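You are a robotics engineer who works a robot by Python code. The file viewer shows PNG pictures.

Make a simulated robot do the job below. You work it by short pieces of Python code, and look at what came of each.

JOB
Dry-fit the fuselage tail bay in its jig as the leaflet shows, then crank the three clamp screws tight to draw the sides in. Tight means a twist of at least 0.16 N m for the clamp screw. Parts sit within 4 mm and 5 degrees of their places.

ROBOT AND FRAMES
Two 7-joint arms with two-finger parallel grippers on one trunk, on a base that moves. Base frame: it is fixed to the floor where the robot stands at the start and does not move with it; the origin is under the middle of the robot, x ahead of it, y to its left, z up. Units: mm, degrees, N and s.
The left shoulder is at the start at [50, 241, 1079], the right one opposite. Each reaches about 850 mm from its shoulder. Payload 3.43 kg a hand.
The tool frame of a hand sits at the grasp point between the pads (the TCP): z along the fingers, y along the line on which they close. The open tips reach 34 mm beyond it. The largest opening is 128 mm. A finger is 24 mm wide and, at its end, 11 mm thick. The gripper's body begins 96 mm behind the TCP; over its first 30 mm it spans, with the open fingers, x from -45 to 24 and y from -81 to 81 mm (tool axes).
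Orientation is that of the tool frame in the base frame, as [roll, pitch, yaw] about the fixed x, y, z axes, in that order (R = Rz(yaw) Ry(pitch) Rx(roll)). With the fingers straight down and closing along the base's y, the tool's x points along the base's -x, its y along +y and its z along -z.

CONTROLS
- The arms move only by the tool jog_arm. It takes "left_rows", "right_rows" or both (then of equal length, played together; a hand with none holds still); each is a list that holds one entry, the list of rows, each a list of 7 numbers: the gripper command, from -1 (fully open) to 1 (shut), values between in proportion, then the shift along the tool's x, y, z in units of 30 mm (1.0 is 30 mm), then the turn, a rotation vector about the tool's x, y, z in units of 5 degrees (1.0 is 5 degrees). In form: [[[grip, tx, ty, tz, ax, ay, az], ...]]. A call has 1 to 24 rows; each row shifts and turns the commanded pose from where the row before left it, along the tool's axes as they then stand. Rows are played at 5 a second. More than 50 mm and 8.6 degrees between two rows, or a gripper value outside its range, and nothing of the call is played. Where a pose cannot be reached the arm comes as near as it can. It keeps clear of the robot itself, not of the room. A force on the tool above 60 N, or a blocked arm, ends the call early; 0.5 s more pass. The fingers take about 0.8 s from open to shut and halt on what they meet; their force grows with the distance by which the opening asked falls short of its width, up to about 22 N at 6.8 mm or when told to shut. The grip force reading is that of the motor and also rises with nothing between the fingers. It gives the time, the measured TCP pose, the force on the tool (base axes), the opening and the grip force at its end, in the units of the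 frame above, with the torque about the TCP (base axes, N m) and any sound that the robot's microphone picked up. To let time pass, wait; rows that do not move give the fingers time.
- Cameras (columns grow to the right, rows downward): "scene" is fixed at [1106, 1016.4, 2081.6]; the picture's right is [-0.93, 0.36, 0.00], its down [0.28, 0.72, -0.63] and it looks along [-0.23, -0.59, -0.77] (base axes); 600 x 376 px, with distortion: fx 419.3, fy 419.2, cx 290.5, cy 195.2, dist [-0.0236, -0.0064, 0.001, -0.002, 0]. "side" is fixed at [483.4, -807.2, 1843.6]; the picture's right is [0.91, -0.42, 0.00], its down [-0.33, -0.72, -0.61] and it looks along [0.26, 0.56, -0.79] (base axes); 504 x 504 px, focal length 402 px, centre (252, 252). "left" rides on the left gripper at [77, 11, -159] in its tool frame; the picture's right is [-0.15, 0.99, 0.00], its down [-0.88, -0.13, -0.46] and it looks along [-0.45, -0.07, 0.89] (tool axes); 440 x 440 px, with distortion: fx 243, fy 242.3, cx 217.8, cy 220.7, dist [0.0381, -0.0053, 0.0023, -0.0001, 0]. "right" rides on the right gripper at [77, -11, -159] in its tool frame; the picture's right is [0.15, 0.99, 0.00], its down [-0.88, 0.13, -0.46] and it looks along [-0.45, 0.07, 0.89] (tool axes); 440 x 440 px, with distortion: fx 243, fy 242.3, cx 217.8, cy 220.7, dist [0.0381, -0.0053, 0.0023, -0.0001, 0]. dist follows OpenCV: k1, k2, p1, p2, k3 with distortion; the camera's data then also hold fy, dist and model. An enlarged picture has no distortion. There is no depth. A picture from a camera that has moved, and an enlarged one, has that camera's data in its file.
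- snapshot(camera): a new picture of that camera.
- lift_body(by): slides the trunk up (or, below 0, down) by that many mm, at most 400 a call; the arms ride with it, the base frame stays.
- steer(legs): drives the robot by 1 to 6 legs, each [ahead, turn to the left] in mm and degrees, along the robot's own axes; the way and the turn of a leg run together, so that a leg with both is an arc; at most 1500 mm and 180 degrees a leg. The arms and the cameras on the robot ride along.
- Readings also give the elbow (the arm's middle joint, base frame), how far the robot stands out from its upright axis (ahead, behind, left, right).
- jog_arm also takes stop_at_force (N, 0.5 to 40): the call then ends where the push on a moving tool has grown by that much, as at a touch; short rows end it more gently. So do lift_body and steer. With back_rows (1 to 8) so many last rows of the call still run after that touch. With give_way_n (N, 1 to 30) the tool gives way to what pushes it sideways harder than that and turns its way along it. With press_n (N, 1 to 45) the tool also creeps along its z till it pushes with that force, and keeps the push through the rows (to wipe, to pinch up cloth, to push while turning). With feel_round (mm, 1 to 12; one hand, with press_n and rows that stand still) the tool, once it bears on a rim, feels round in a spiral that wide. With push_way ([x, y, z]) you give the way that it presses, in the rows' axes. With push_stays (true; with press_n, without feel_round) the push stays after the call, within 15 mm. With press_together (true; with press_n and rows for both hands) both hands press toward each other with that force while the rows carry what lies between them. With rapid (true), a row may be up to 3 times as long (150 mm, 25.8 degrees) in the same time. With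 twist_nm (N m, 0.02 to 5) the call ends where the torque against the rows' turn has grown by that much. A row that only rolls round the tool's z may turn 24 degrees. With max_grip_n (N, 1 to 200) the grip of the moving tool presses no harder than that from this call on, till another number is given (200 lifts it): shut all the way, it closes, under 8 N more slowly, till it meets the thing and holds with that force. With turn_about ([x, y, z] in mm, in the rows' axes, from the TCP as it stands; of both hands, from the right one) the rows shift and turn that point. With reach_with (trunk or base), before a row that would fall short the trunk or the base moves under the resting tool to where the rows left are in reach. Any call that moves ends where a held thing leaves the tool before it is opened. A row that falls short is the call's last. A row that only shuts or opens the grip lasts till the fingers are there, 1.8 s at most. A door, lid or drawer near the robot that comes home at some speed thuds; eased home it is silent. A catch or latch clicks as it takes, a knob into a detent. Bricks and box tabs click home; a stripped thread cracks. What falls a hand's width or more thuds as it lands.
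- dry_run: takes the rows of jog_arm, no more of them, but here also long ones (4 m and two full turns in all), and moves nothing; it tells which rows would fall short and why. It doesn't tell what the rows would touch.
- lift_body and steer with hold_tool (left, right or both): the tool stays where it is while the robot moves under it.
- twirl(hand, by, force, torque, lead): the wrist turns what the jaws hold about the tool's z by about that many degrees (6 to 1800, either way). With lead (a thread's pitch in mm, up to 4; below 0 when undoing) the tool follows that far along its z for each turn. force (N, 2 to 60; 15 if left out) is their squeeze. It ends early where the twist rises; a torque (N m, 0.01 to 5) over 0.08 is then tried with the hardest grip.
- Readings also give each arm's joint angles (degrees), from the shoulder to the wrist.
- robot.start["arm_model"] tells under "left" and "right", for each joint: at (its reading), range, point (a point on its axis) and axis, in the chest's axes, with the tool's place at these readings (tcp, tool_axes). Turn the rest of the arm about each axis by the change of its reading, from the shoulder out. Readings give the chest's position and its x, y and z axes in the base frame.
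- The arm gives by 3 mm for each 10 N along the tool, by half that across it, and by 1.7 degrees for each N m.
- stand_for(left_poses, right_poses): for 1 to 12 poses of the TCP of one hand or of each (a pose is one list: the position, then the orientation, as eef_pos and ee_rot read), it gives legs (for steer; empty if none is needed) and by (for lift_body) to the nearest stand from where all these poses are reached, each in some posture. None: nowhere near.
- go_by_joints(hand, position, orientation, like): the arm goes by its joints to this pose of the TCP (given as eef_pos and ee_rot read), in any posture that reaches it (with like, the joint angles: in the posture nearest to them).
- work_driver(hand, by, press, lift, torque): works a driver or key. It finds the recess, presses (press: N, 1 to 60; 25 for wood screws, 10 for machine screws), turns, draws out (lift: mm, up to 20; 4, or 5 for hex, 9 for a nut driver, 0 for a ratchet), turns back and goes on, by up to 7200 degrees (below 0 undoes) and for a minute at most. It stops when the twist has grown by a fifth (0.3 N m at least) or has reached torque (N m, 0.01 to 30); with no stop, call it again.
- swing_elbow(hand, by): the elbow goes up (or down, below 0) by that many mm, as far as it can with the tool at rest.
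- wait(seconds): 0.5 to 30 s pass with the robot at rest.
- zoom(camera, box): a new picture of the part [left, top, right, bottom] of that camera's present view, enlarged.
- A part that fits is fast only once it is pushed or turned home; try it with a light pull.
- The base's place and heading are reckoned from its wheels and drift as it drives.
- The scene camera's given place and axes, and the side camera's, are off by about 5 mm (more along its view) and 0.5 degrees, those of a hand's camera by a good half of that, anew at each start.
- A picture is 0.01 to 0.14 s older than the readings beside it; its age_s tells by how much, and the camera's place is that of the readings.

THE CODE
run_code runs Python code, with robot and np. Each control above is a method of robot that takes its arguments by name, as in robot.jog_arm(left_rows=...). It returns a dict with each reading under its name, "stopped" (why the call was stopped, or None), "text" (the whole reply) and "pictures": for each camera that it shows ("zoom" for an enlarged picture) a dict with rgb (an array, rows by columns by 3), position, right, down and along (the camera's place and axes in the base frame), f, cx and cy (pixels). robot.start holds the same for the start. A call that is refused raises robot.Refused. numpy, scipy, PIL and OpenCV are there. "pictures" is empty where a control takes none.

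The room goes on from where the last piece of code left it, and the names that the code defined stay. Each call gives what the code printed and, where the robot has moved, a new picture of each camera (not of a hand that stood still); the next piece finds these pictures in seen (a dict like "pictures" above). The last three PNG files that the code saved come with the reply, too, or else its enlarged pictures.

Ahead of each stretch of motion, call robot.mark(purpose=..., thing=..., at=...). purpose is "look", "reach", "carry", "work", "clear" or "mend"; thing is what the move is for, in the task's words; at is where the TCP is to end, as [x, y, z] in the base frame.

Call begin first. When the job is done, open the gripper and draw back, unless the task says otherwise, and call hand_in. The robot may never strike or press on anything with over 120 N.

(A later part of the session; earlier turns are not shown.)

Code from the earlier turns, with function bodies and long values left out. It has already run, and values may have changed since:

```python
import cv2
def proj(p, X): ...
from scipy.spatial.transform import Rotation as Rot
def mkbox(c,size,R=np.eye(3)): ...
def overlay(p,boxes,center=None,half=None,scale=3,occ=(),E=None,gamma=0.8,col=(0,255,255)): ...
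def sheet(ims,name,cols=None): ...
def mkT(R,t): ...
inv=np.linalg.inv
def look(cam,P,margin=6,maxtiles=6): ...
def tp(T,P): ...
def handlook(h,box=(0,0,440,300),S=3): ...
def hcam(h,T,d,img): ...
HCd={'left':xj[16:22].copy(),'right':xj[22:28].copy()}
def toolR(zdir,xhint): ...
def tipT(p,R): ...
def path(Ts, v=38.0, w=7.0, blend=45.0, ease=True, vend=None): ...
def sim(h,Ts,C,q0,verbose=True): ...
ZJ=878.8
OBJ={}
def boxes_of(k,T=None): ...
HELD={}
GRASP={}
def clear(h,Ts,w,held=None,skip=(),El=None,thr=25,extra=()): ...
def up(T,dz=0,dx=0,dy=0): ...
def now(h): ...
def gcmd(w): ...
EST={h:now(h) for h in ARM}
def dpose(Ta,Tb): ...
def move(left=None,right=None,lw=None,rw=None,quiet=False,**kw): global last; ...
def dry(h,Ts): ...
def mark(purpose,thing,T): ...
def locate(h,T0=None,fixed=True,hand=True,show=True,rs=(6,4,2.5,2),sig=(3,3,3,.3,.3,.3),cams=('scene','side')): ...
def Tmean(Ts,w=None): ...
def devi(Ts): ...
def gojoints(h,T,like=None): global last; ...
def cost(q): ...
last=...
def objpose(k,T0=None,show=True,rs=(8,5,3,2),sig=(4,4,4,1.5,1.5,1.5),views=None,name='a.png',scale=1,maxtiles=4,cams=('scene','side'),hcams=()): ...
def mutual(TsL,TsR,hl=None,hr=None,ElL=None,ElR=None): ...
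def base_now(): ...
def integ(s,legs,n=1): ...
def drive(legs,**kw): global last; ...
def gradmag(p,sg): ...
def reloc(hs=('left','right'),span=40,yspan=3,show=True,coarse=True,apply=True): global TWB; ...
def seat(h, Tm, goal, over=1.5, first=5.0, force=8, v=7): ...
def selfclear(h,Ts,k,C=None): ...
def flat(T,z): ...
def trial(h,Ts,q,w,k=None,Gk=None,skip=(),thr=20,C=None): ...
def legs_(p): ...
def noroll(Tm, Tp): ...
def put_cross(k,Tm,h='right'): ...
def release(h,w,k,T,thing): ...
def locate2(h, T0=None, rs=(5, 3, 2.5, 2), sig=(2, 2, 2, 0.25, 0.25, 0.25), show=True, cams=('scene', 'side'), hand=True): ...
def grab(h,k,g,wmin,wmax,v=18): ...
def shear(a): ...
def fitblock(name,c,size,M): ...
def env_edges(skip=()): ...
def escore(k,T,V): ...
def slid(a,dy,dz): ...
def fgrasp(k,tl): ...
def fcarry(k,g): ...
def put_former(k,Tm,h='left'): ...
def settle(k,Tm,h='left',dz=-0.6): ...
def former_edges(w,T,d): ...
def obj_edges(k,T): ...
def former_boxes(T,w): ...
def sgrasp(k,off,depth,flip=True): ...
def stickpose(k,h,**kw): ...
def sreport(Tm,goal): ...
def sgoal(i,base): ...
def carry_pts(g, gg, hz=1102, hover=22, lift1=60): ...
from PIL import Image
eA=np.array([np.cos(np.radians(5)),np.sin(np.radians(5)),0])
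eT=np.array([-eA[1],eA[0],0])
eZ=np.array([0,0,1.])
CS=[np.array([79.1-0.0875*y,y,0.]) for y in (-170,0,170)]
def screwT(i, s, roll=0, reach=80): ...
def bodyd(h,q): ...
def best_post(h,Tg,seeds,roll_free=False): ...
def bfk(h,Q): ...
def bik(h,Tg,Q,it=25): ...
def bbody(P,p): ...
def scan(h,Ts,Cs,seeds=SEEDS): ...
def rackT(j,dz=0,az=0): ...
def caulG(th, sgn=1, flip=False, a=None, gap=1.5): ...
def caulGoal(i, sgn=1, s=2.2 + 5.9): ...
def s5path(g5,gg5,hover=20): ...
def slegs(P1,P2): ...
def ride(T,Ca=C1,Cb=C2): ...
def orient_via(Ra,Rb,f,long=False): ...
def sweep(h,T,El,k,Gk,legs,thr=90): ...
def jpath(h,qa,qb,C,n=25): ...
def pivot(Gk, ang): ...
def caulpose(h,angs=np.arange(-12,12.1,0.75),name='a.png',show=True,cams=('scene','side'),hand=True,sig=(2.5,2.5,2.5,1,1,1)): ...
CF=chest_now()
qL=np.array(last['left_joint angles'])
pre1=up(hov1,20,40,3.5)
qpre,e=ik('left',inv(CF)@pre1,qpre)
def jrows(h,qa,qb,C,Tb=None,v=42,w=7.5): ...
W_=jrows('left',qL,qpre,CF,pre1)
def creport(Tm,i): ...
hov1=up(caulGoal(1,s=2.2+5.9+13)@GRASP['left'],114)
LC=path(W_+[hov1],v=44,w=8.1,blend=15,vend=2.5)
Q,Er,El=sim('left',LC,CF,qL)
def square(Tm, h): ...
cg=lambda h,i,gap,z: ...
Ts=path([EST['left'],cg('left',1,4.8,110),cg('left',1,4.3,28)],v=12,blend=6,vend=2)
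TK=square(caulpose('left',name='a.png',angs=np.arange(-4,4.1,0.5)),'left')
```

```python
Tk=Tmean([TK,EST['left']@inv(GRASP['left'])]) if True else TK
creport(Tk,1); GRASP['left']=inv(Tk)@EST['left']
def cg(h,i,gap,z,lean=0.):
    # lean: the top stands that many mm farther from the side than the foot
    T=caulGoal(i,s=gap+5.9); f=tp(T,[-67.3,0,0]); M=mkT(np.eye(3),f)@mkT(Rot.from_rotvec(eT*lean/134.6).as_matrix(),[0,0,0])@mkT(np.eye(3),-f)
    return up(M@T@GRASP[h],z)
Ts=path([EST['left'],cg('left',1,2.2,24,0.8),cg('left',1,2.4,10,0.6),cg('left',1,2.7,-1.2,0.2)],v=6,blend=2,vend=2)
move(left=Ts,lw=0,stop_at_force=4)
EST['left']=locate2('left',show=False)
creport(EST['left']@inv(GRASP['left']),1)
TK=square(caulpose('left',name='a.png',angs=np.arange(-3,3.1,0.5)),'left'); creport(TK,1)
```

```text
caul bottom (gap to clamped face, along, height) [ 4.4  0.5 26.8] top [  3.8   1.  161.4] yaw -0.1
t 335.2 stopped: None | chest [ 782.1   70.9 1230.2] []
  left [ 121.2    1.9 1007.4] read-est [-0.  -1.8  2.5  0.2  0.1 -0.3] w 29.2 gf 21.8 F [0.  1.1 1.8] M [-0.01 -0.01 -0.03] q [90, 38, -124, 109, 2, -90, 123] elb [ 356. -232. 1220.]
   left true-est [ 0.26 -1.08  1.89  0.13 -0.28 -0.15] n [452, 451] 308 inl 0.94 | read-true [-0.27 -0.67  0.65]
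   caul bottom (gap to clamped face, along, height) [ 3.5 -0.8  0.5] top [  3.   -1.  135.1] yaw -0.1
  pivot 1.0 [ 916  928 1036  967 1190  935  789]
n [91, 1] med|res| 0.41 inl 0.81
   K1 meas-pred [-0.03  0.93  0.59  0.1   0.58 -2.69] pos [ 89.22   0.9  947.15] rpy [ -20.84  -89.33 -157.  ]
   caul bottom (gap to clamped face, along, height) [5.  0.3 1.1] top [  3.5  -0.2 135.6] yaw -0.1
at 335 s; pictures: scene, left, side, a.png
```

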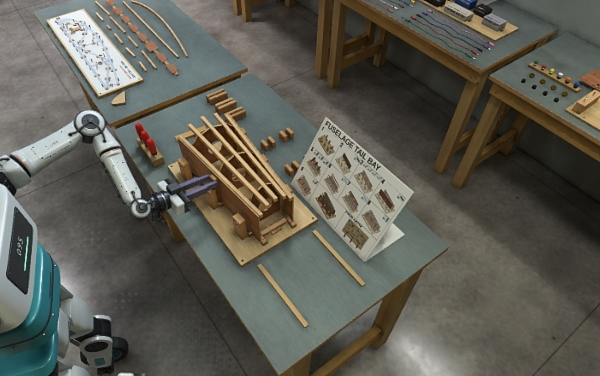

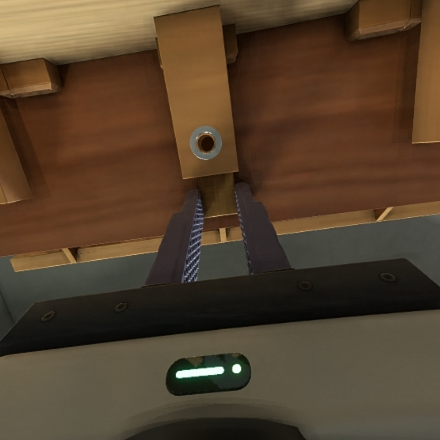

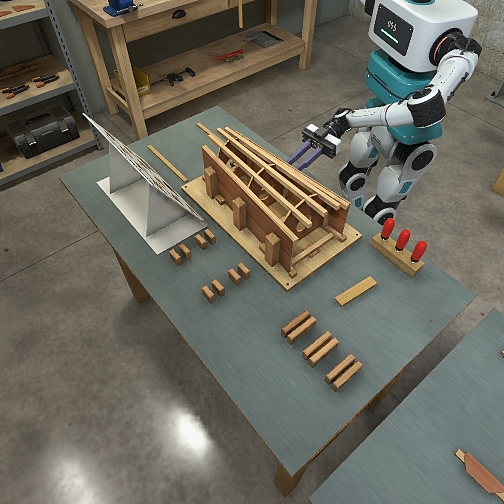

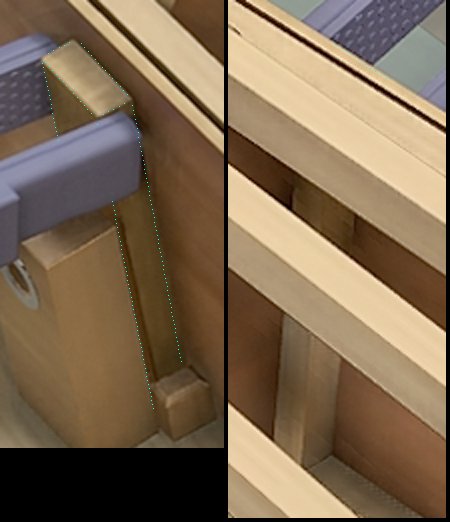

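```python
TK1=EST['left']@inv(GRASP['left'])
img=handlook('left',(150,90,270,200),S=6); p=hcam('left',EST['left'],HCd['left'],img)
def ring(i,s,r,n=60): a=np.linspace(0,2*np.pi,n,endpoint=False)[:,None]; return CS[i]+s*eA+953.8*eZ+r*(np.cos(a)*eT+np.sin(a)*eZ)
im=(255*(p['rgb']/255.)**0.7).astype(np.uint8).copy()
for s,r,c in ((45.5,11,(0,255,255)),(45.5,7,(255,255,0)),(44,5.5,(255,0,255))):
    for q in proj(p,ring(1,s,r)): cv2.circle(im,tuple(np.round(q).astype(int)),1,c,-1)
Image.fromarray(im).save('a.png')
OBJ['K1']=TK1
qL=np.array(last['left_joint angles']); EL=EST['left']
for th in (20,25):
  for flip in (True,False):
    GK2=caulG(th,1,flip,a=17); gK2=OBJ['K2']@GK2; b0=up(EL,25,45,4); b1=up(gK2,150,-10,0)
    for lg in ((False,True) if flip else (False,)):
        print(th,flip,lg)
        LA=path([EL,b0]+[mkT(orient_via(EL[:3,:3],gK2[:3,:3],f,lg),(1-f)*b0[:3,3]+f*b1[:3,3]+[0,0,60*np.sin(np.pi*f)]) for f in (.33,.66)]+[b1,up(gK2,25),gK2],v=45,w=7.8)
        q1,_=trial('left',LA,qL,48,thr=30,skip=('table','K1','K2'))
```

```text
20 True False
left rows 29 maxerr 0.0 margin [79. 62. 24. 25. 83. 12.  4.] end q [ 63.  59. -56.  31.  81. -64. 160.] elbow z min 1160
   near: fing-A 13.5@13, fing-S2 14.1@14, fing-fpost1 21.5@0, fing-S1 25.8@14, body-W1 27.2@28
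20 True True
left rows 31 maxerr 45.1 margin [47. 54. 10. 17. 46. 18.  2.] end q [  55.   69.  -60.   58.   72.  -56. -170.] elbow z min 1165
   near: fing-A 13.6@13, fing-S2 13.6@14, fing-S1 21.1@19, fing-fpost1 21.5@0, body-W1 27.2@30, fing-Fw 28.1@12
20 False False
left rows 17 maxerr 0.0 margin [52. 62. 24. 19. 49. 19. 50.] end q [  80.   60. -105.   31.  115.  -55.  -21.] elbow z min 1196
   near: fing-S1 12.1@8, body-W2 18.5@16, fing-A 20.2@0, fing-fpost1 21.2@0, body-W1 21.6@16, fing-S2 26.2@0
25 True False
left rows 29 maxerr 0.0 margin [79. 62. 24. 25. 76. 13.  1.] end q [ 58.  66. -61.  43.  88. -56. 165.] elbow z min 1163
   near: fing-A 13.4@13, fing-S2 14.1@14, body-W1 14.2@28, body-W2 17.8@28, fing-fpost1 21.6@0, fing-S1 27.6@14
25 True True
left rows 31 maxerr 65.6 margin [47. 53. 10. 17. 52. 18.  1.] end q [  43.   70.  -46.   62.   70.  -54. -171.] elbow z min 1153
   near: fing-A 13.7@13, fing-S2 13.9@14, body-W1 14.2@30, body-W2 17.8@30, fing-fpost1 21.5@0, fing-S1 22.4@19, fing-Fw 27.6@12
25 False False
left rows 17 maxerr 0.0 margin [53. 62. 24. 19. 49. 19. 50.] end q [  82.   67. -108.   43.  115.  -47.  -18.] elbow z min 1205
   near: body-W2 11.9@16, fing-S1 13.4@8, body-W1 14.2@16, fing-A 20.1@0, fing-fpost1 21.2@0, fing-S2 26.2@0
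at 335 s; pictures: a.png
```

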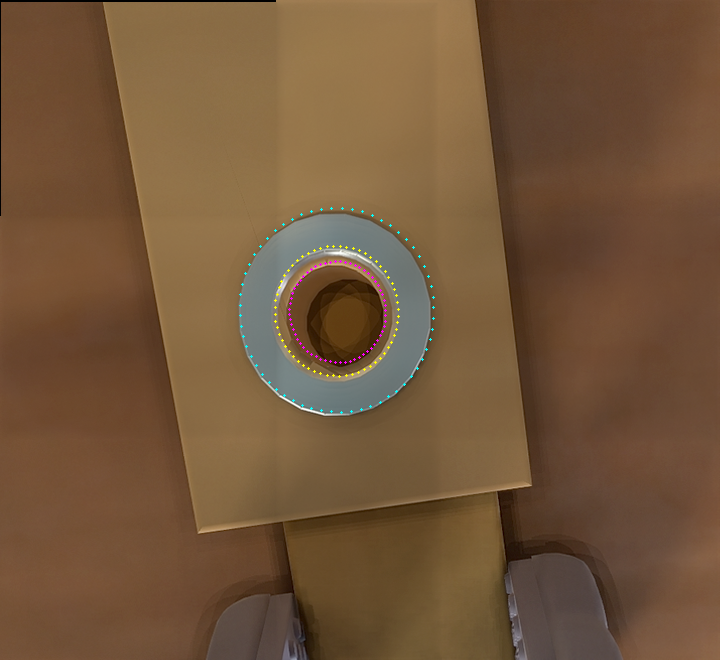

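```python
GK2=caulG(19,1,False,a=17,gap=1.2); gK2=OBJ['K2']@GK2
b0=up(EL,22,40,3.5); b1=up(gK2,130,0,0)
LA=path([EL,b0,mkT(orient_via(EL[:3,:3],gK2[:3,:3],0.55),[150,-230,1085]),b1,up(gK2,25)],v=45,w=7.8,blend=50)
q1,ElA=trial('left',LA+[gK2],qL,48,thr=40,skip=('table','K1','K2'))
hov0=up(caulGoal(0,s=2.2+5.9+13)@GK2,114)
for lg in (False,True):
    pts=[gK2,up(gK2,60,-5,0)]+[mkT(orient_via(gK2[:3,:3],hov0[:3,:3],f,lg),p_) for f,p_ in ((0.2,[60,-400,1110]),(0.5,[120,-340,1190]),(0.85,[175,-230,1190]))]+[up(hov0,25,25,0),hov0]
    LB=path(pts,v=45,w=8,blend=45)
    q2,ElB=trial('left',LB,q1,30,k='K2',Gk=GK2,thr=60,skip=('table',))
qR=np.array(last['right_joint angles']); ER=now('right')
hov3=up(caulGoal(2,s=2.2+5.9+13)@GRASP['right'],114)
RC=path([ER,up(hov3,45,60,40),hov3],v=42,w=7.5,blend=45)
q3,ElR3=trial('right',RC,qR,30,k='K3',Gk=GRASP['right'],thr=40)
mutual(LA,[ER]*2+RC,None,'K3',ElA,np.array([ElR3[0]]*2+list(ElR3)))
dry('left',LA+[gK2]); EST['right']=ER; dry('right',RC+[up(hov3,-60,-12,0),up(hov3,-114,-13,0)])
Image.new('RGB',(8,8)).save('a.png')
```

```text
left rows 16 maxerr 0.0 margin [52. 57. 24. 16. 47. 21. 50.] end q [  80.   58. -106.   28.  117.  -57.  -23.] elbow z min 1195
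   near: fing-A 17.4@7, body-W2 20.0@15, fing-S2 20.9@7, fing-fpost1 21.7@0, body-W1 22.3@15, fing-Fm 34.8@0
left rows 26 maxerr 0.0 margin [44. 59. 32.  8. 50. 25. 80.] end q [ 107.   82. -115.  131.   14.  -70.  -89.] elbow z min 1204
   near: held-A 12.9@25, held-fpost0 17.3@25, held-S2 18.7@25, held-Fw 19.4@25, held-S1 38.0@14, body-W2 38.3@0, body-W1 39.4@0, held-S5 54.1@9, body-W0 54.5@0
left rows 28 maxerr 121.5 margin [58. 31. 41. 22. 50. 33.  2.] end q [ 28. 116. -55. 122. 113.  18. 169.] elbow z min 1204
   near: held-A 12.9@27, held-fpost0 17.3@27, held-S2 18.7@27, held-Fw 19.4@27, body-W2 38.3@0, body-W1 39.4@0, body-W0 54.5@0
right rows 18 maxerr 0.0 margin [ 85.  29.  66.  11. 107.  41.  42.] end q [  82.    6.  -81.   80.   23.  -56. -115.] elbow z min 1188
   near: held-A 13.1@17, held-fpost2 17.1@17, held-S2 19.4@17, held-Fn 20.0@17
   hands apart (360, 19)
dry: every row is in reach
dry: every row is in reach
at 335 s; pictures: scene, side, a.png
```

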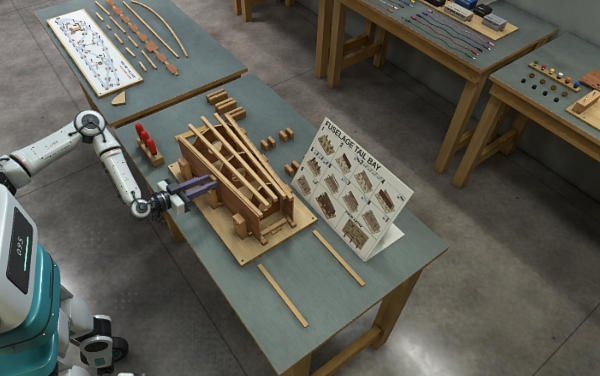

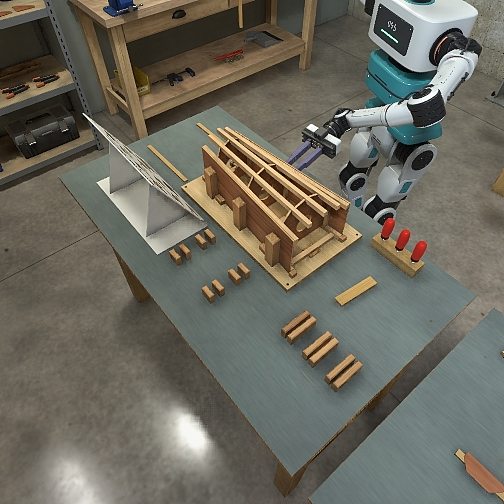

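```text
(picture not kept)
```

```python
LA=path([EL,up(EL,22,45,4),mkT(orient_via(EL[:3,:3],gK2[:3,:3],0.55),[170,-245,1105]),b1,up(gK2,25)],v=42,w=7.5,blend=50)
q1,ElA=trial('left',LA,qL,48,thr=40,skip=('table','K1','K2'))
release('left',46,'K1',TK1,'caul')
mark('carry','caul',caulGoal(2)@GRASP['right'])
move(left=LA,right=RC,lw=46,rw=0)
EST['left']=locate2('left',show=False); print(dpose(gK2,EST['left']))
EST['right']=locate2('right',show=False)
TK=square(caulpose('right',name='a.png',angs=np.arange(-6,6.1,0.5)),'right'); creport(TK,2); creport(EST['right']@inv(GRASP['right']),2)
```

```text
left rows 17 maxerr 0.0 margin [52. 53. 24. 13. 51. 18. 50.] end q [  84.   61. -106.   32.  113.  -59.  -20.] elbow z min 1208
   near: fing-A 20.1@0, fing-fpost1 20.2@0, fing-S2 26.2@0, fing-Fm 33.8@0
t 339.8 stopped: None | chest [ 783.6   70.6 1224. ] []
  left [  55.9 -405.8  920.9] read-est [ 1.4 -1.5 -1.7  0.1  0.2  0. ] w 46.1 gf 0.0 F [ 0.3 -0.5  0.1] M [-0.03  0.03 -0.01] q [89, 61, -116, 33, 120, -58, -21] elb [ 415. -333. 1211.]
  right [ 116.1  172.9 1125.4] read-est [-0.5 -0.1  0.7  0.  -0.2 -0.1] w 29.1 gf 21.7 F [ 0.2 -0.4 -0.3] M [ 0.   -0.03  0.03] q [82, 5, -80, 79, 24, -56, -117] elb [ 522.  423. 1181.]
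   left true-est [ 1.61 -0.92 -1.44  0.27  0.04  0.03] n [288, 461] 268 inl 0.97 | read-true [-0.24 -0.54 -0.25]
[ 1.61 -0.92 23.56  0.27  0.04  0.03]
   right true-est [-0.14 -0.81 -0.18  0.17 -0.24 -0.14] n [438, 507] 1139 inl 0.95 | read-true [-0.39  0.68  0.85]
  pivot -1.5 [1740 1804 1884 2075 2469 2543 2151 1578 1458 1401 1383 1409 1416]
n [133, 132] med|res| 0.32 inl 0.85
   K3 meas-pred [-1.49 -2.54 -0.62 -0.38  1.42 -0.7 ] pos [  85.27  168.88 1059.09] rpy [ 18.93 -89.67 165.24]
   caul bottom (gap to clamped face, along, height) [ 15.3  -3.1 113. ] top [ 14.6  -2.8 247.6] yaw 0.2
   caul bottom (gap to clamped face, along, height) [ 15.6  -0.4 113.7] top [ 15.   -0.7 248.3] yaw -0.1
at 340 s; pictures: scene, right, left, side, a.png
```

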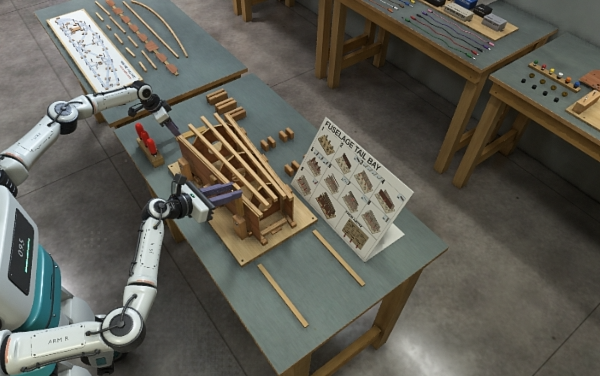

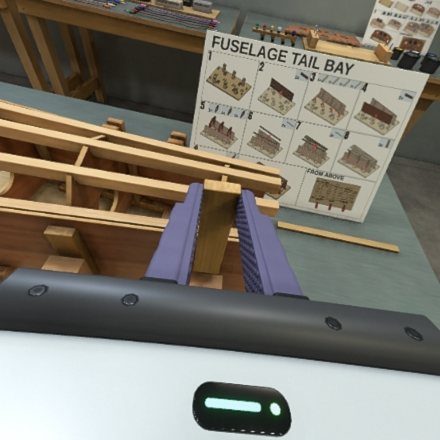

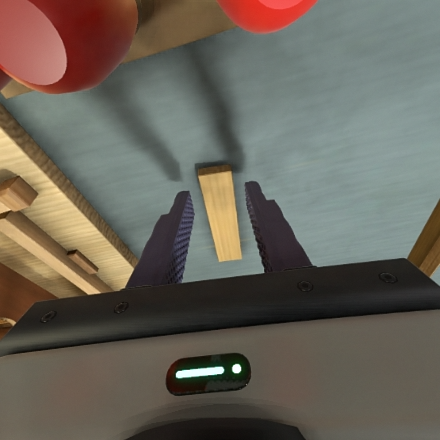

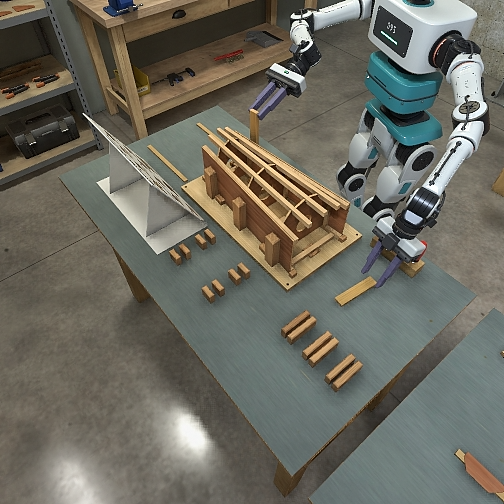

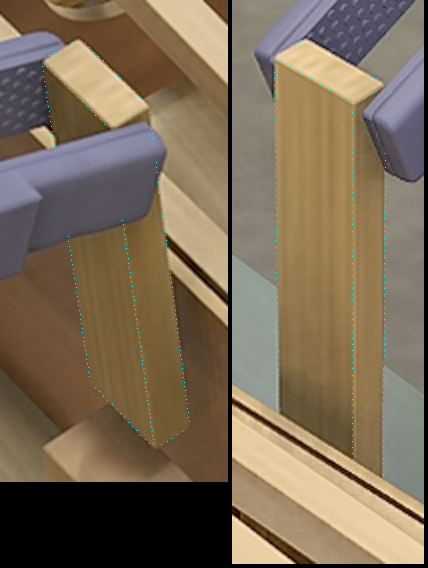

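```python
print(tp(inv(EST['right'])@TK,[[67,0,0],[-67,0,0]]))
P=np.vstack([tp(EST['left'],[[110,0,-150],[0,0,34],[-40,70,-120],[0,-70,-120]]),[[180,-445,985],[180,-335,900]]])
ims=[]
for c in ('scene','side'):
    p=look(c,P,margin=6,maxtiles=4)
    B=[mkbox(tp(EST['left'],[85,11,-170]),[40,40,40],EST['left'][:3,:3])]+[b for w in ('W0','W1','W2') for b in boxes_of(w,OBJ[w])[:1]]
    ims.append(overlay(p,B,scale=1,gamma=0.7))
sheet(ims,'a.png')
clear('left',[EST['left'],gK2],46,thr=60,skip=('table','K2'))
```

```text
[[  13.82   -0.39   28.65]
 [-109.77   -0.6    80.41]]
   near: body-W2 20.0@1, body-W1 22.3@1, body-W0 44.0@1
at 340 s; pictures: a.png
```

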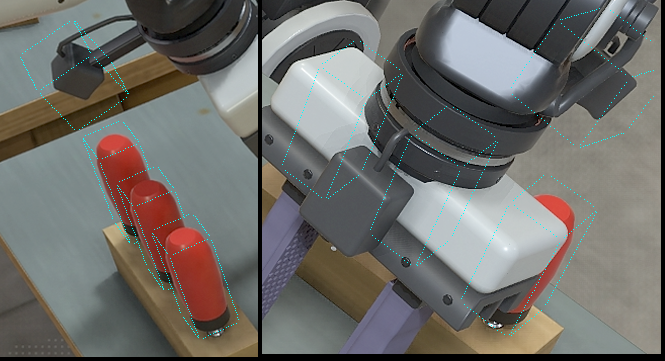

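```python
GRASP['right']=inv(TK)@EST['right']
TsR=path([EST['right'],cg('right',2,4.8,110),cg('right',2,4.0,28)],v=12,blend=6,vend=2)
TsL=path([EST['left'],gK2],v=4.5); print(len(TsL),len(TsR))
move(left=TsL,right=TsR,lw=46,rw=0,stop_at_force=4)
EST['left']=locate2('left',show=False); print(dpose(gK2,EST['left']))
EST['right']=locate2('right',show=False); creport(EST['right']@inv(GRASP['right']),2)
TK=square(caulpose('right',name='a.png',angs=np.arange(-3,3.1,0.5)),'right'); creport(TK,2)
```

```text
7 10
t 343.8 stopped: None | chest [ 783.5   70.5 1224. ] []
  left [  51.5 -402.4  897.1] read-est [-3.1  1.9 -0.5 -0.3  0.5  0. ] w 46.1 gf 0.0 F [-0.2 -0.4 -0.2] M [-0.01 -0.01 -0.01] q [84, 58, -114, 29, 122, -56, -23] elb [ 410. -324. 1197.]
  right [ 106.8  176.2 1040.6] read-est [1.1 2.2 1.2 0.1 0.  0.3] w 29.1 gf 21.6 F [ 0.9 -0.6 -0.5] M [-0.02 -0.03  0.05] q [73, 4, -84, 74, 13, -49, -112] elb [ 532.  411. 1135.]
   left true-est [-1.97  1.65 -0.2  -0.14  0.23  0.03] n [244, 456] 190 inl 0.95 | read-true [-1.13  0.25 -0.29]
[-1.97  1.65 -0.2  -0.14  0.23  0.03]
   right true-est [ 1.77  1.69  0.07  0.14 -0.04  0.24] n [438, 500] 830 inl 0.96 | read-true [-0.66  0.47  1.14]
   caul bottom (gap to clamped face, along, height) [ 6.   1.7 28. ] top [  5.9   1.4 162.6] yaw 0.2
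  pivot 0.0 [1343 1397 1446 1801 1485 1419 1255]
n [109, 37] med|res| 0.28 inl 0.90
   K3 meas-pred [-0.27  0.36  0.18  0.12 -0.08 -1.11] pos [ 75.64 172.95 974.32] rpy [ -60.41  -89.71 -115.46]
   caul bottom (gap to clamped face, along, height) [ 5.9  2.2 28.2] top [  5.6   1.7 162.8] yaw 0.2
at 344 s; pictures: scene, right, left, side, a.png
```

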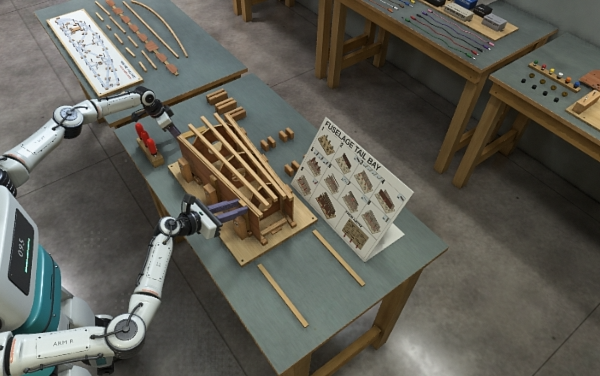

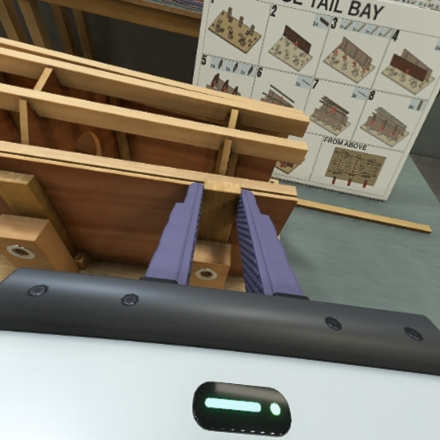

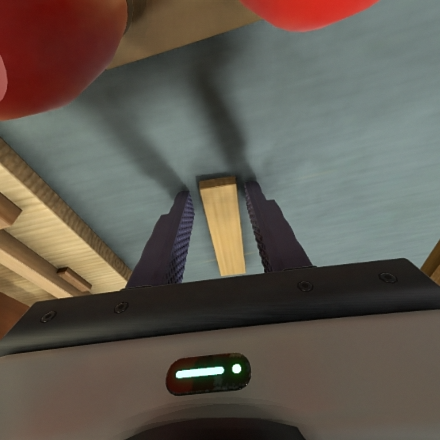

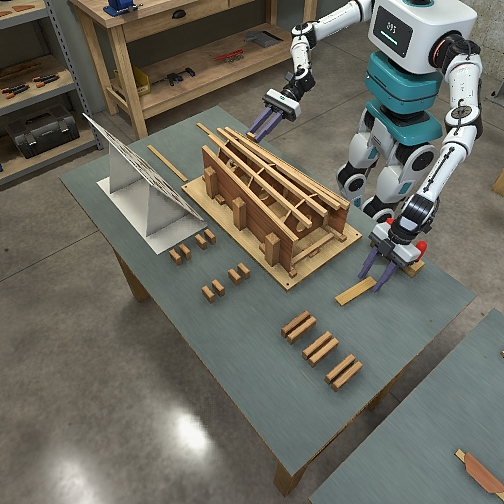

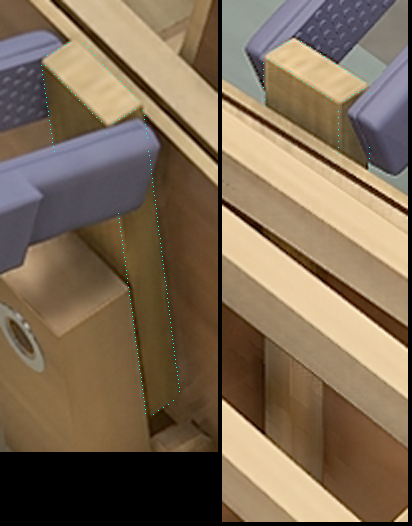

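```python
GRASP['right']=inv(TK)@EST['right']
cg2=lambda gap,z,lean: up(cg('right',2,gap,z,lean),0,*(0.7*eT[:2]))
Ts=path([EST['right'],cg2(2.6,24.5,0.6),cg2(2.6,10,0.5),cg2(2.8,-1.2,0.2)],v=6,blend=2,vend=2)
move(right=Ts,rw=0,stop_at_force=4)
EST['right']=locate2('right',show=False); creport(EST['right']@inv(GRASP['right']),2)
TK=square(caulpose('right',name='a.png',angs=np.arange(-3,3.1,0.5)),'right'); creport(TK,2)
```

```text
t 345.6 stopped: None | chest [ 783.8   70.5 1224. ] []
  right [ 104.   173.3 1012.5] read-est [-1.  -1.1  2.6 -0.2  0.1 -0.1] w 29.1 gf 22.3 F [0.3 1.9 1.4] M [ 0.02 -0.04  0.01] q [70, 3, -84, 71, 9, -47, -109] elb [ 534.  407. 1120.]
   right true-est [-0.74 -0.67  1.22  0.4  -0.2  -0.01] n [432, 456] 541 inl 0.84 | read-true [-0.25 -0.4   1.37]
   caul bottom (gap to clamped face, along, height) [ 2.5  1.  -0.1] top [  2.2   0.1 134.5] yaw -0.0
  pivot -1.5 [ 790 1099 1017 1025  915  754  776]
n [87, 0] med|res| 0.50 inl 0.72
   K3 meas-pred [-0.21  0.17 -0.01  0.14  0.7  -3.38] pos [ 73.6  171.55 945.89] rpy [ -30.15  -88.89 -148.25]
   caul bottom (gap to clamped face, along, height) [ 4.7  1.3 -0.2] top [  2.4   0.1 134.4] yaw -0.0
at 346 s; pictures: scene, right, side, a.png
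```

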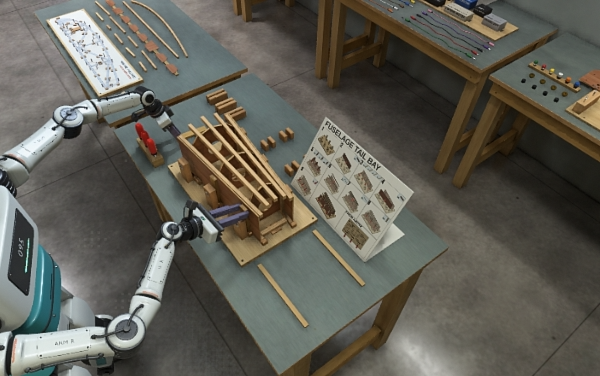

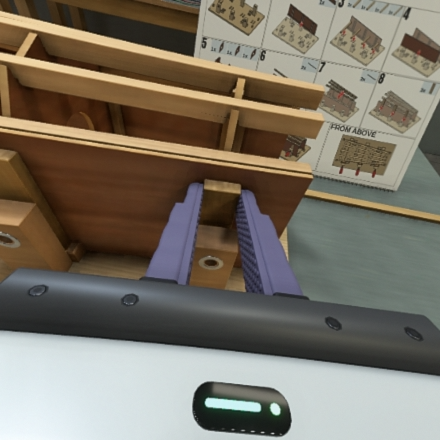

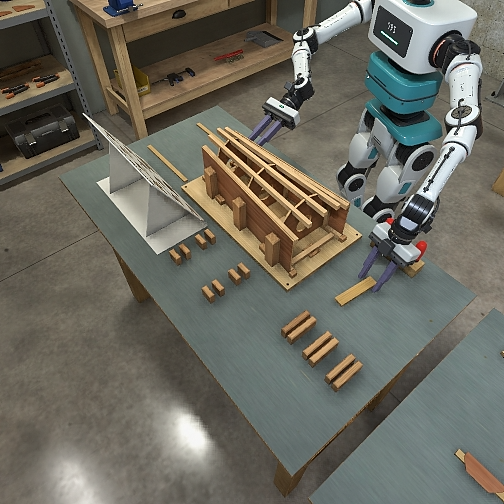

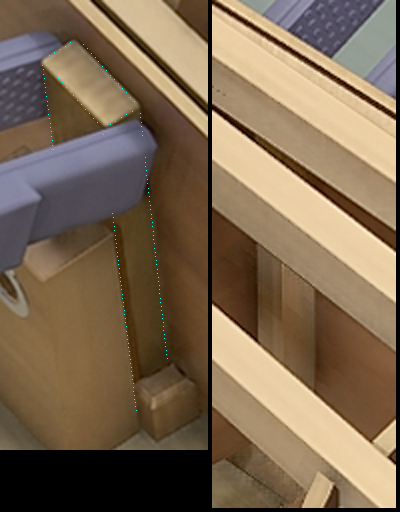

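```python
TK3=EST['right']@inv(GRASP['right']); OBJ['K3']=TK3; ER=EST['right']; qR=np.array(last['right_joint angles']); qL=np.array(last['left_joint angles'])
d_=np.array([-0.5,-0.84,-0.2]); park=tipT([320,410,1020],toolR(d_,eZ))
RP=path([ER,up(ER,25,50,5),mkT(orient_via(ER[:3,:3],park[:3,:3],0.4),[270,290,1060]),park],v=30,w=6,blend=45)
qp,ElP=trial('right',RP,qR,46,thr=30,skip=('K3',))
print(dry('right',RP))
def k2path(G2,E):
    hov0=up(caulGoal(0,s=2.2+5.9+13)@G2,114)
    pts=[E,up(E,60,-5,0)]+[mkT(orient_via(E[:3,:3],hov0[:3,:3],f),p_) for f,p_ in ((0.2,[65,-405,1120]),(0.5,[120,-345,1205]),(0.85,[165,-235,1195]))]+[up(hov0,25,20,0),hov0]
    return path(pts,v=45,w=8.1,blend=45)
G2=inv(OBJ['K2'])@EST['left']; LB=k2path(G2,EST['left'])
q2,ElB=trial('left',LB,qL,30,k='K2',Gk=G2,thr=60,skip=('table',))
print(dry('left',LB+[cg_ for cg_ in (up(LB[-1],0,-12,0),up(LB[-1],-114,-13,0))]))
Image.new('RGB',(8,8)).save('a.png')
```

```text
right rows 15 maxerr 0.0 margin [ 74.  27.  22.  31. 137.  56.  47.] end q [  91.   56. -123.   76.   14.   59. -119.] elbow z min 1126
   near: fing-A 13.1@0, fing-fpost2 16.7@0, fing-S2 19.4@0, fing-Fn 28.1@0
dry: every row is in reach
True
left rows 25 maxerr 0.0 margin [38. 59. 28.  9. 44. 26. 81.] end q [ 111.   83. -119.  131.   14.  -70.  -88.] elbow z min 1209
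   near: held-A 12.9@24, held-fpost0 17.3@24, held-S2 18.7@24, held-Fw 19.4@24, body-W2 38.0@0, body-W1 38.6@0, held-S1 48.6@14, body-W0 56.1@0
dry: every row is in reach
True
at 346 s; pictures: scene, side, a.png
```

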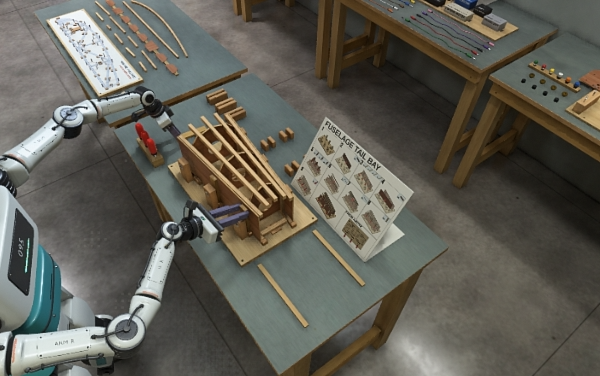

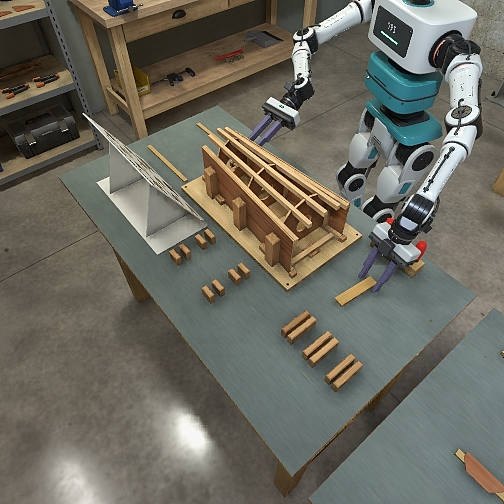

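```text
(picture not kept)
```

```python
def k2path(G2,E):
    hov0=up(caulGoal(0,s=2.2+5.9+25)@G2,114)
    pts=[E,up(E,60,-5,0)]+[mkT(orient_via(E[:3,:3],hov0[:3,:3],f),p_) for f,p_ in ((0.2,[65,-405,1120]),(0.5,[120,-345,1205]),(0.85,[168,-230,1190]))]+[hov0]
    return path(pts,v=46,w=8.1,blend=45)
LB=k2path(G2,EST['left']); print(len(LB))
q2,ElB=trial('left',LB,qL,30,k='K2',Gk=G2,thr=50,skip=('table',))
mark('reach','caul',EST['left'])
move(left=[EST['left']],right=[ER],lw=0,rw=46); del HELD['right']
if 26<last['left_width']<32:
    HELD['left']='K2'; GRASP['left']=G2
    mark('carry','caul',caulGoal(0)@G2)
    move(left=LB,right=RP,lw=0,rw=46)
    EST['left']=locate2('left',show=False)
    TK=square(caulpose('left',name='a.png'),'left'); creport(TK,0); creport(EST['left']@inv(GRASP['left']),0)
```

```text
25
left rows 25 maxerr 0.0 margin [38. 60. 28. 10. 44. 26. 84.] end q [ 111.   84. -119.  133.   13.  -71.  -88.] elbow z min 1209
   near: held-fpost0 17.3@24, held-A 24.9@24, held-S2 30.7@24, held-Fw 31.3@24, body-W2 37.8@0, body-W1 38.4@0, held-S1 47.3@15
t 346.9 stopped: None | chest [ 783.6   70.5 1224. ] []
  left [  52.8 -401.9  898.7] read-est [ 0.2  0.8  1.3 -0.2  0.3 -0. ] w 28.8 gf 21.6 F [-0.9 -0.1 -0.4] M [0.   0.   0.01] q [84, 58, -114, 30, 122, -55, -22] elb [ 407. -329. 1199.]
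  right [ 105.2  173.1 1010.5] read-est [ 0.9 -0.7 -0.6 -0.6  0.3 -0.1] w 46.4 gf 0.0 F [-0.5  0.8 -0.4] M [-0.01  0.    0.02] q [70, 3, -84, 71, 9, -47, -109] elb [ 535.  406. 1120.]
t 353.5 stopped: None | chest [ 781.3   71.3 1228.3] []
  left [ 155.6 -166.  1119.7] read-est [-2.5 -0.2  0.4  0.2 -0.2  0.1] w 28.9 gf 21.5 F [ 0.   0.2 -0.1] M [ 0.01 -0.01 -0.02] q [116, 83, -124, 133, 15, -71, -88] elb [ 508. -415. 1244.]
  right [ 335.7  439.6 1020.7] read-est [-1.3  1.  -6.1 -0.5  0.2  0.1] w 46.4 gf 0.0 F [ 1.   0.7 -0.1] M [-0.02  0.03  0.01] q [88, 56, -120, 75, 13, 60, -118] elb [ 714.  610. 1213.]
   left true-est [-1.68 -0.09  0.15  0.21 -0.23  0.22] n [436, 491] 1167 inl 0.95 | read-true [-0.79 -0.07  0.24]
  pivot -0.75 [1537 1630 1692 1695 1798 1851 2260 2810 2913 1641 1376 1297 1453 1533 1424 1344 1326]
n [144, 142] med|res| 0.33 inl 0.92
   K2 meas-pred [-0.26 -1.39 -0.61  0.44  1.04 -0.55] pos [ 125.89 -168.44 1059.48] rpy [-89.7  -89.29 -85.64]
   caul bottom (gap to clamped face, along, height) [ 26.   -0.4 113.4] top [ 26.   -2.1 248. ] yaw 0.1
   caul bottom (gap to clamped face, along, height) [ 26.1   0.4 114. ] top [ 25.5  -0.1 248.6] yaw 0.2
at 354 s; pictures: scene, right, left, side, a.png
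```

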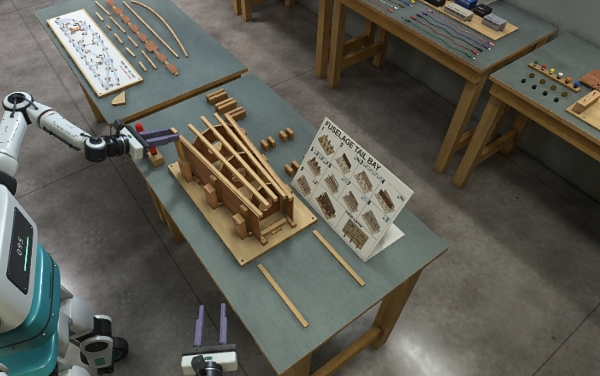

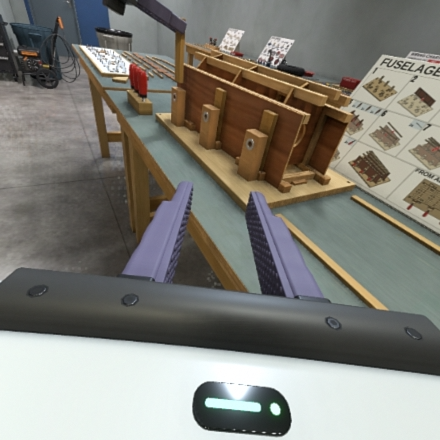

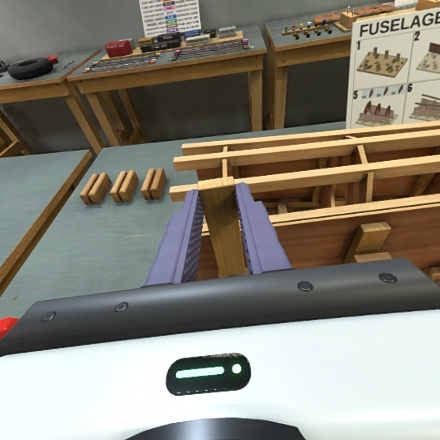

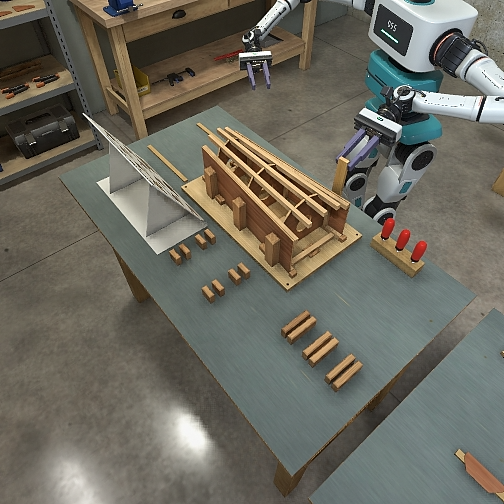

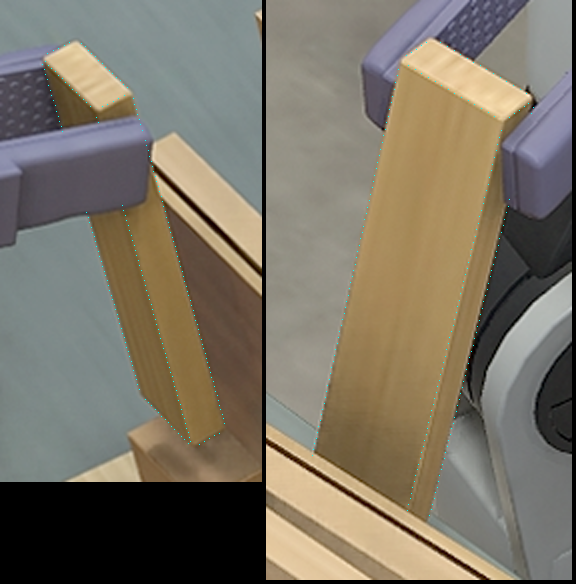

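```python
GRASP['left']=inv(TK)@EST['left']
Ts=path([EST['left'],cg('left',0,5.2,110),cg('left',0,4.3,28)],v=12,blend=7,vend=2)
move(left=Ts,lw=0,stop_at_force=4)
EST['left']=locate2('left',show=False); creport(EST['left']@inv(GRASP['left']),0)
TK=square(caulpose('left',name='a.png',angs=np.arange(-3,3.1,0.5)),'left'); creport(TK,0)
```

```text
t 357.9 stopped: None | chest [ 781.4   71.5 1226.8] []
  left [ 134.1 -167.2 1034.8] read-est [-0.5 -1.3  0.7 -0.4  0.1 -0. ] w 28.9 gf 21.9 F [-0.6  0.1 -0.6] M [-0.01 -0.03 -0.01] q [104, 76, -129, 124, 0, -68, -73] elb [ 479. -391. 1236.]
   left true-est [ 0.7  -0.63  0.68 -0.36  0.26  0.02] n [449, 503] 1011 inl 0.94 | read-true [-1.16 -0.66  0.05]
   caul bottom (gap to clamped face, along, height) [ 4.3 -1.4 28.8] top [  5.   -0.7 163.4] yaw 0.0
  pivot -0.5 [1489 1599 1860 1860 1793 1541 1401]
n [112, 36] med|res| 0.28 inl 0.86
   K2 meas-pred [-0.16  0.02  0.21 -0.17 -0.05 -0.32] pos [ 104.84 -170.07  975.13] rpy [ 64.   -89.44 120.72]
   caul bottom (gap to clamped face, along, height) [ 5.2 -1.6 29. ] top [  4.6  -0.4 163.6] yaw 0.0
at 358 s; pictures: scene, left, side, a.png
```

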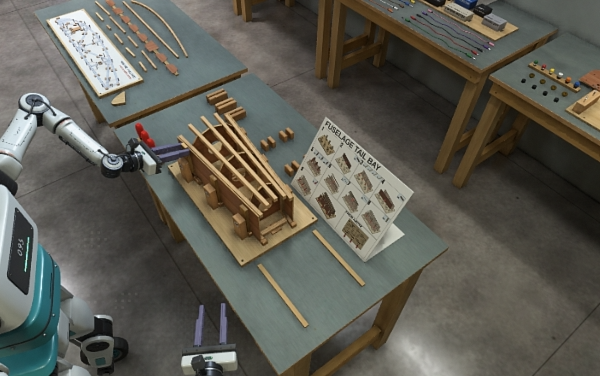

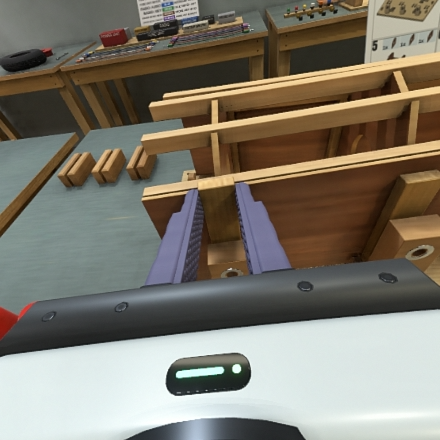

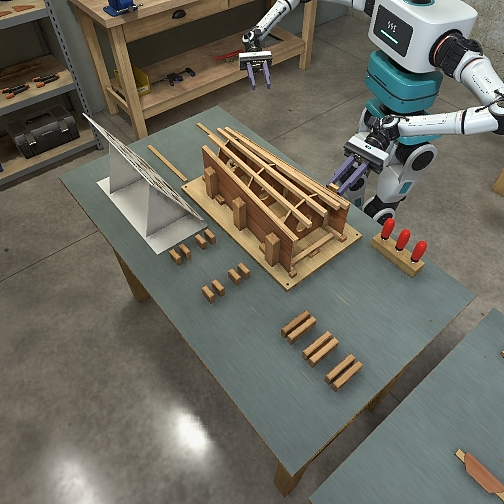

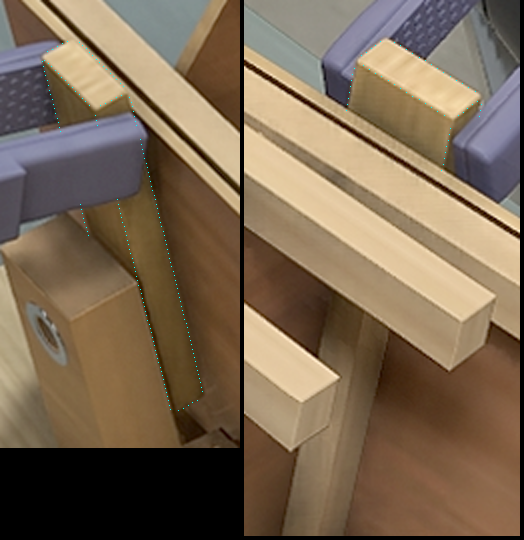

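```python
GRASP['left']=inv(Tmean([TK,EST['left']@inv(GRASP['left'])]))@EST['left']
Ts=path([EST['left'],cg('left',0,2.4,24.5,0.7),cg('left',0,2.5,10,0.5),cg('left',0,2.7,-1.3,0.2)],v=6,blend=2,vend=2)
move(left=Ts,lw=0,stop_at_force=4)
EST['left']=locate2('left',show=False); creport(EST['left']@inv(GRASP['left']),0)
TK=square(caulpose('left',name='a.png',angs=np.arange(-3,3.1,0.5)),'left'); creport(TK,0)
```

```text
t 359.7 stopped: None | chest [ 782.5   71.3 1220. ] []
  left [ 133.7 -166.6 1007. ] read-est [ 0.3 -0.5  2.5  0.2  0.   0.3] w 28.9 gf 22.2 F [-0.2  0.2  4.1] M [-0.09  0.03  0.02] q [98, 74, -128, 122, -4, -68, -68] elb [ 468. -389. 1225.]
   left true-est [0.26 0.27 1.27 0.2  0.18 0.08] n [449, 453] 865 inl 0.94 | read-true [ 0.03 -0.82  1.24]
   caul bottom (gap to clamped face, along, height) [2.6 0.7 0.1] top [  3.2   0.2 134.6] yaw 0.1
  pivot -2.0 [ 953 1162 1007 1108  991  840  848]
n [94, 0] med|res| 0.50 inl 0.74
   K2 meas-pred [-0.02  0.45 -0.34 -0.03  0.45 -2.06] pos [ 104.44 -168.2   945.75] rpy [  -9.51  -88.68 -167.46]
   caul bottom (gap to clamped face, along, height) [ 6.2  1.1 -0.3] top [  3.1   0.7 134.2] yaw 0.1
at 360 s; pictures: scene, left, side, a.png
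```

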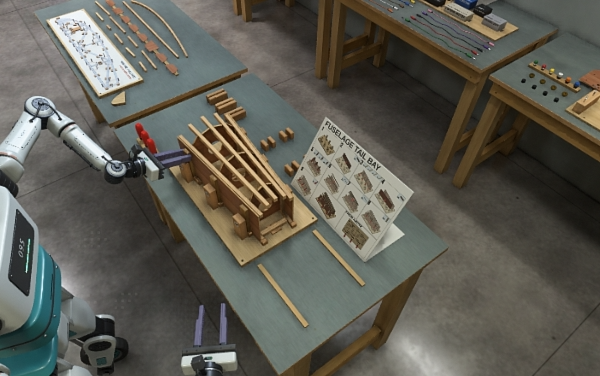

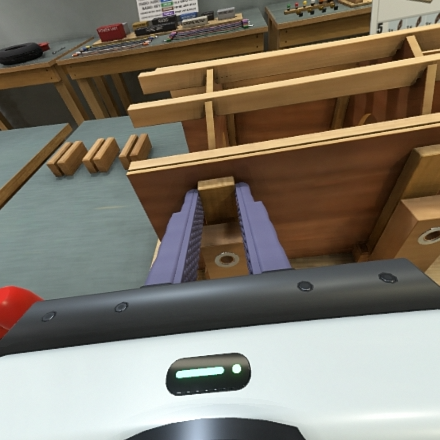

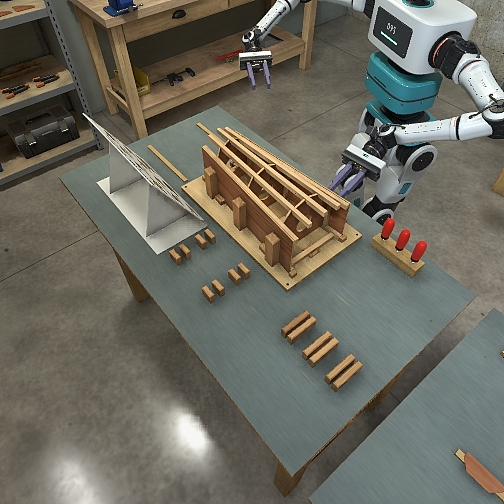

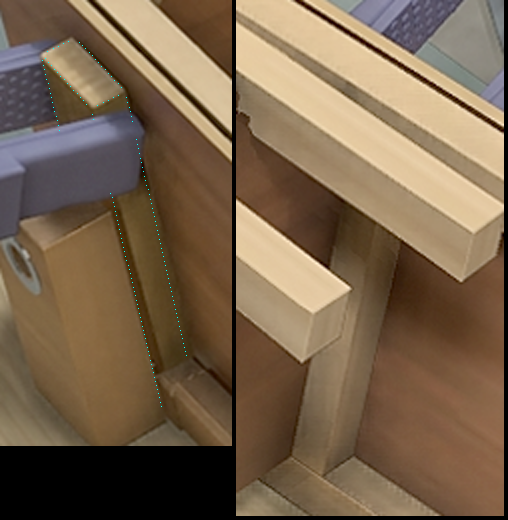

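```python
TK2=EST['left']@inv(GRASP['left']); OBJ['K2']=TK2
P=np.array([[180,-315,900],[180,-465,900],[180,-315,990],[180,-465,990.]])
pS=look('side',P,margin=4,maxtiles=4); pC=look('scene',P,margin=4,maxtiles=4)
def limb(p,T,prof):
    z,r=prof[:,0],prof[:,1]; dr=np.gradient(r,z); c=tp(inv(T),np.array(p['position'],float)[None])[0]
    rho=np.hypot(c[0],c[1]); a0=np.arctan2(c[1],c[0]); cs=(r+dr*(c[2]-z))/rho; ok=np.abs(cs)<0.95; out=[];D=[]
    for s in (1,-1):
        a=a0+s*np.arccos(np.clip(cs,-1,1)); out.append(np.c_[r*np.cos(a),r*np.sin(a),z]); D.append(np.c_[dr*np.cos(a),dr*np.sin(a),np.ones_like(z)])
    return np.vstack(out),np.vstack(D),np.r_[ok,ok]
print(pS['position'],pC['position'])
zs=np.array([60,64,70,80,90,100,108,115,120,124.5]); rs_=np.array([11,11.8,12.6,13.8,14.5,14.6,14,12.6,11,8.5])
from scipy.interpolate import PchipInterpolator
def prof_of(rs_,z=np.arange(61,123,1.5)): return np.c_[z,PchipInterpolator(zs,rs_)(z)]
ims=[]
for p in (pS,pC):
    im=cv2.resize((255*(p['rgb']/255.)**0.7).astype(np.uint8),None,fx=2,fy=2,interpolation=cv2.INTER_CUBIC)
    for w in ('W0','W1','W2'):
        L,D,ok=limb(p,OBJ[w],prof_of(rs_)); a=np.linspace(0,2*np.pi,40)
        X=[L[ok]]+[np.c_[r*np.cos(a),r*np.sin(a),z+0*a] for z,r in ((124.5,8.5),(60,11),(50,11),(40,5))]
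        for q in proj(p,tp(OBJ[w],np.vstack(X))): cv2.circle(im,tuple(np.round(q*2+0.5).astype(int)),1,(0,255,255),-1)
    ims.append(im)
sheet(ims,'a.png')
```

```text
[-625.46 -689.43 1838.65] [ 436.38  921.45 2088.49]
at 360 s; pictures: none, as the robot has not moved
```

```python
print([i.shape for i in ims])
def crop(p,im,X,m=25,S=2):
    q=proj(p,X)*S; lo=np.maximum(q.min(0)-m,0).astype(int); hi=(q.max(0)+m).astype(int); return im[lo[1]:hi[1],lo[0]:hi[0]]
Image.fromarray(crop(pS,ims[0],P,80)).save('a.png'); Image.fromarray(crop(pC,ims[1],P,80)).save('b.png')
```

```text
[(1008, 1008, 3), (752, 1200, 3)]
at 360 s; pictures: a.png, b.png
```

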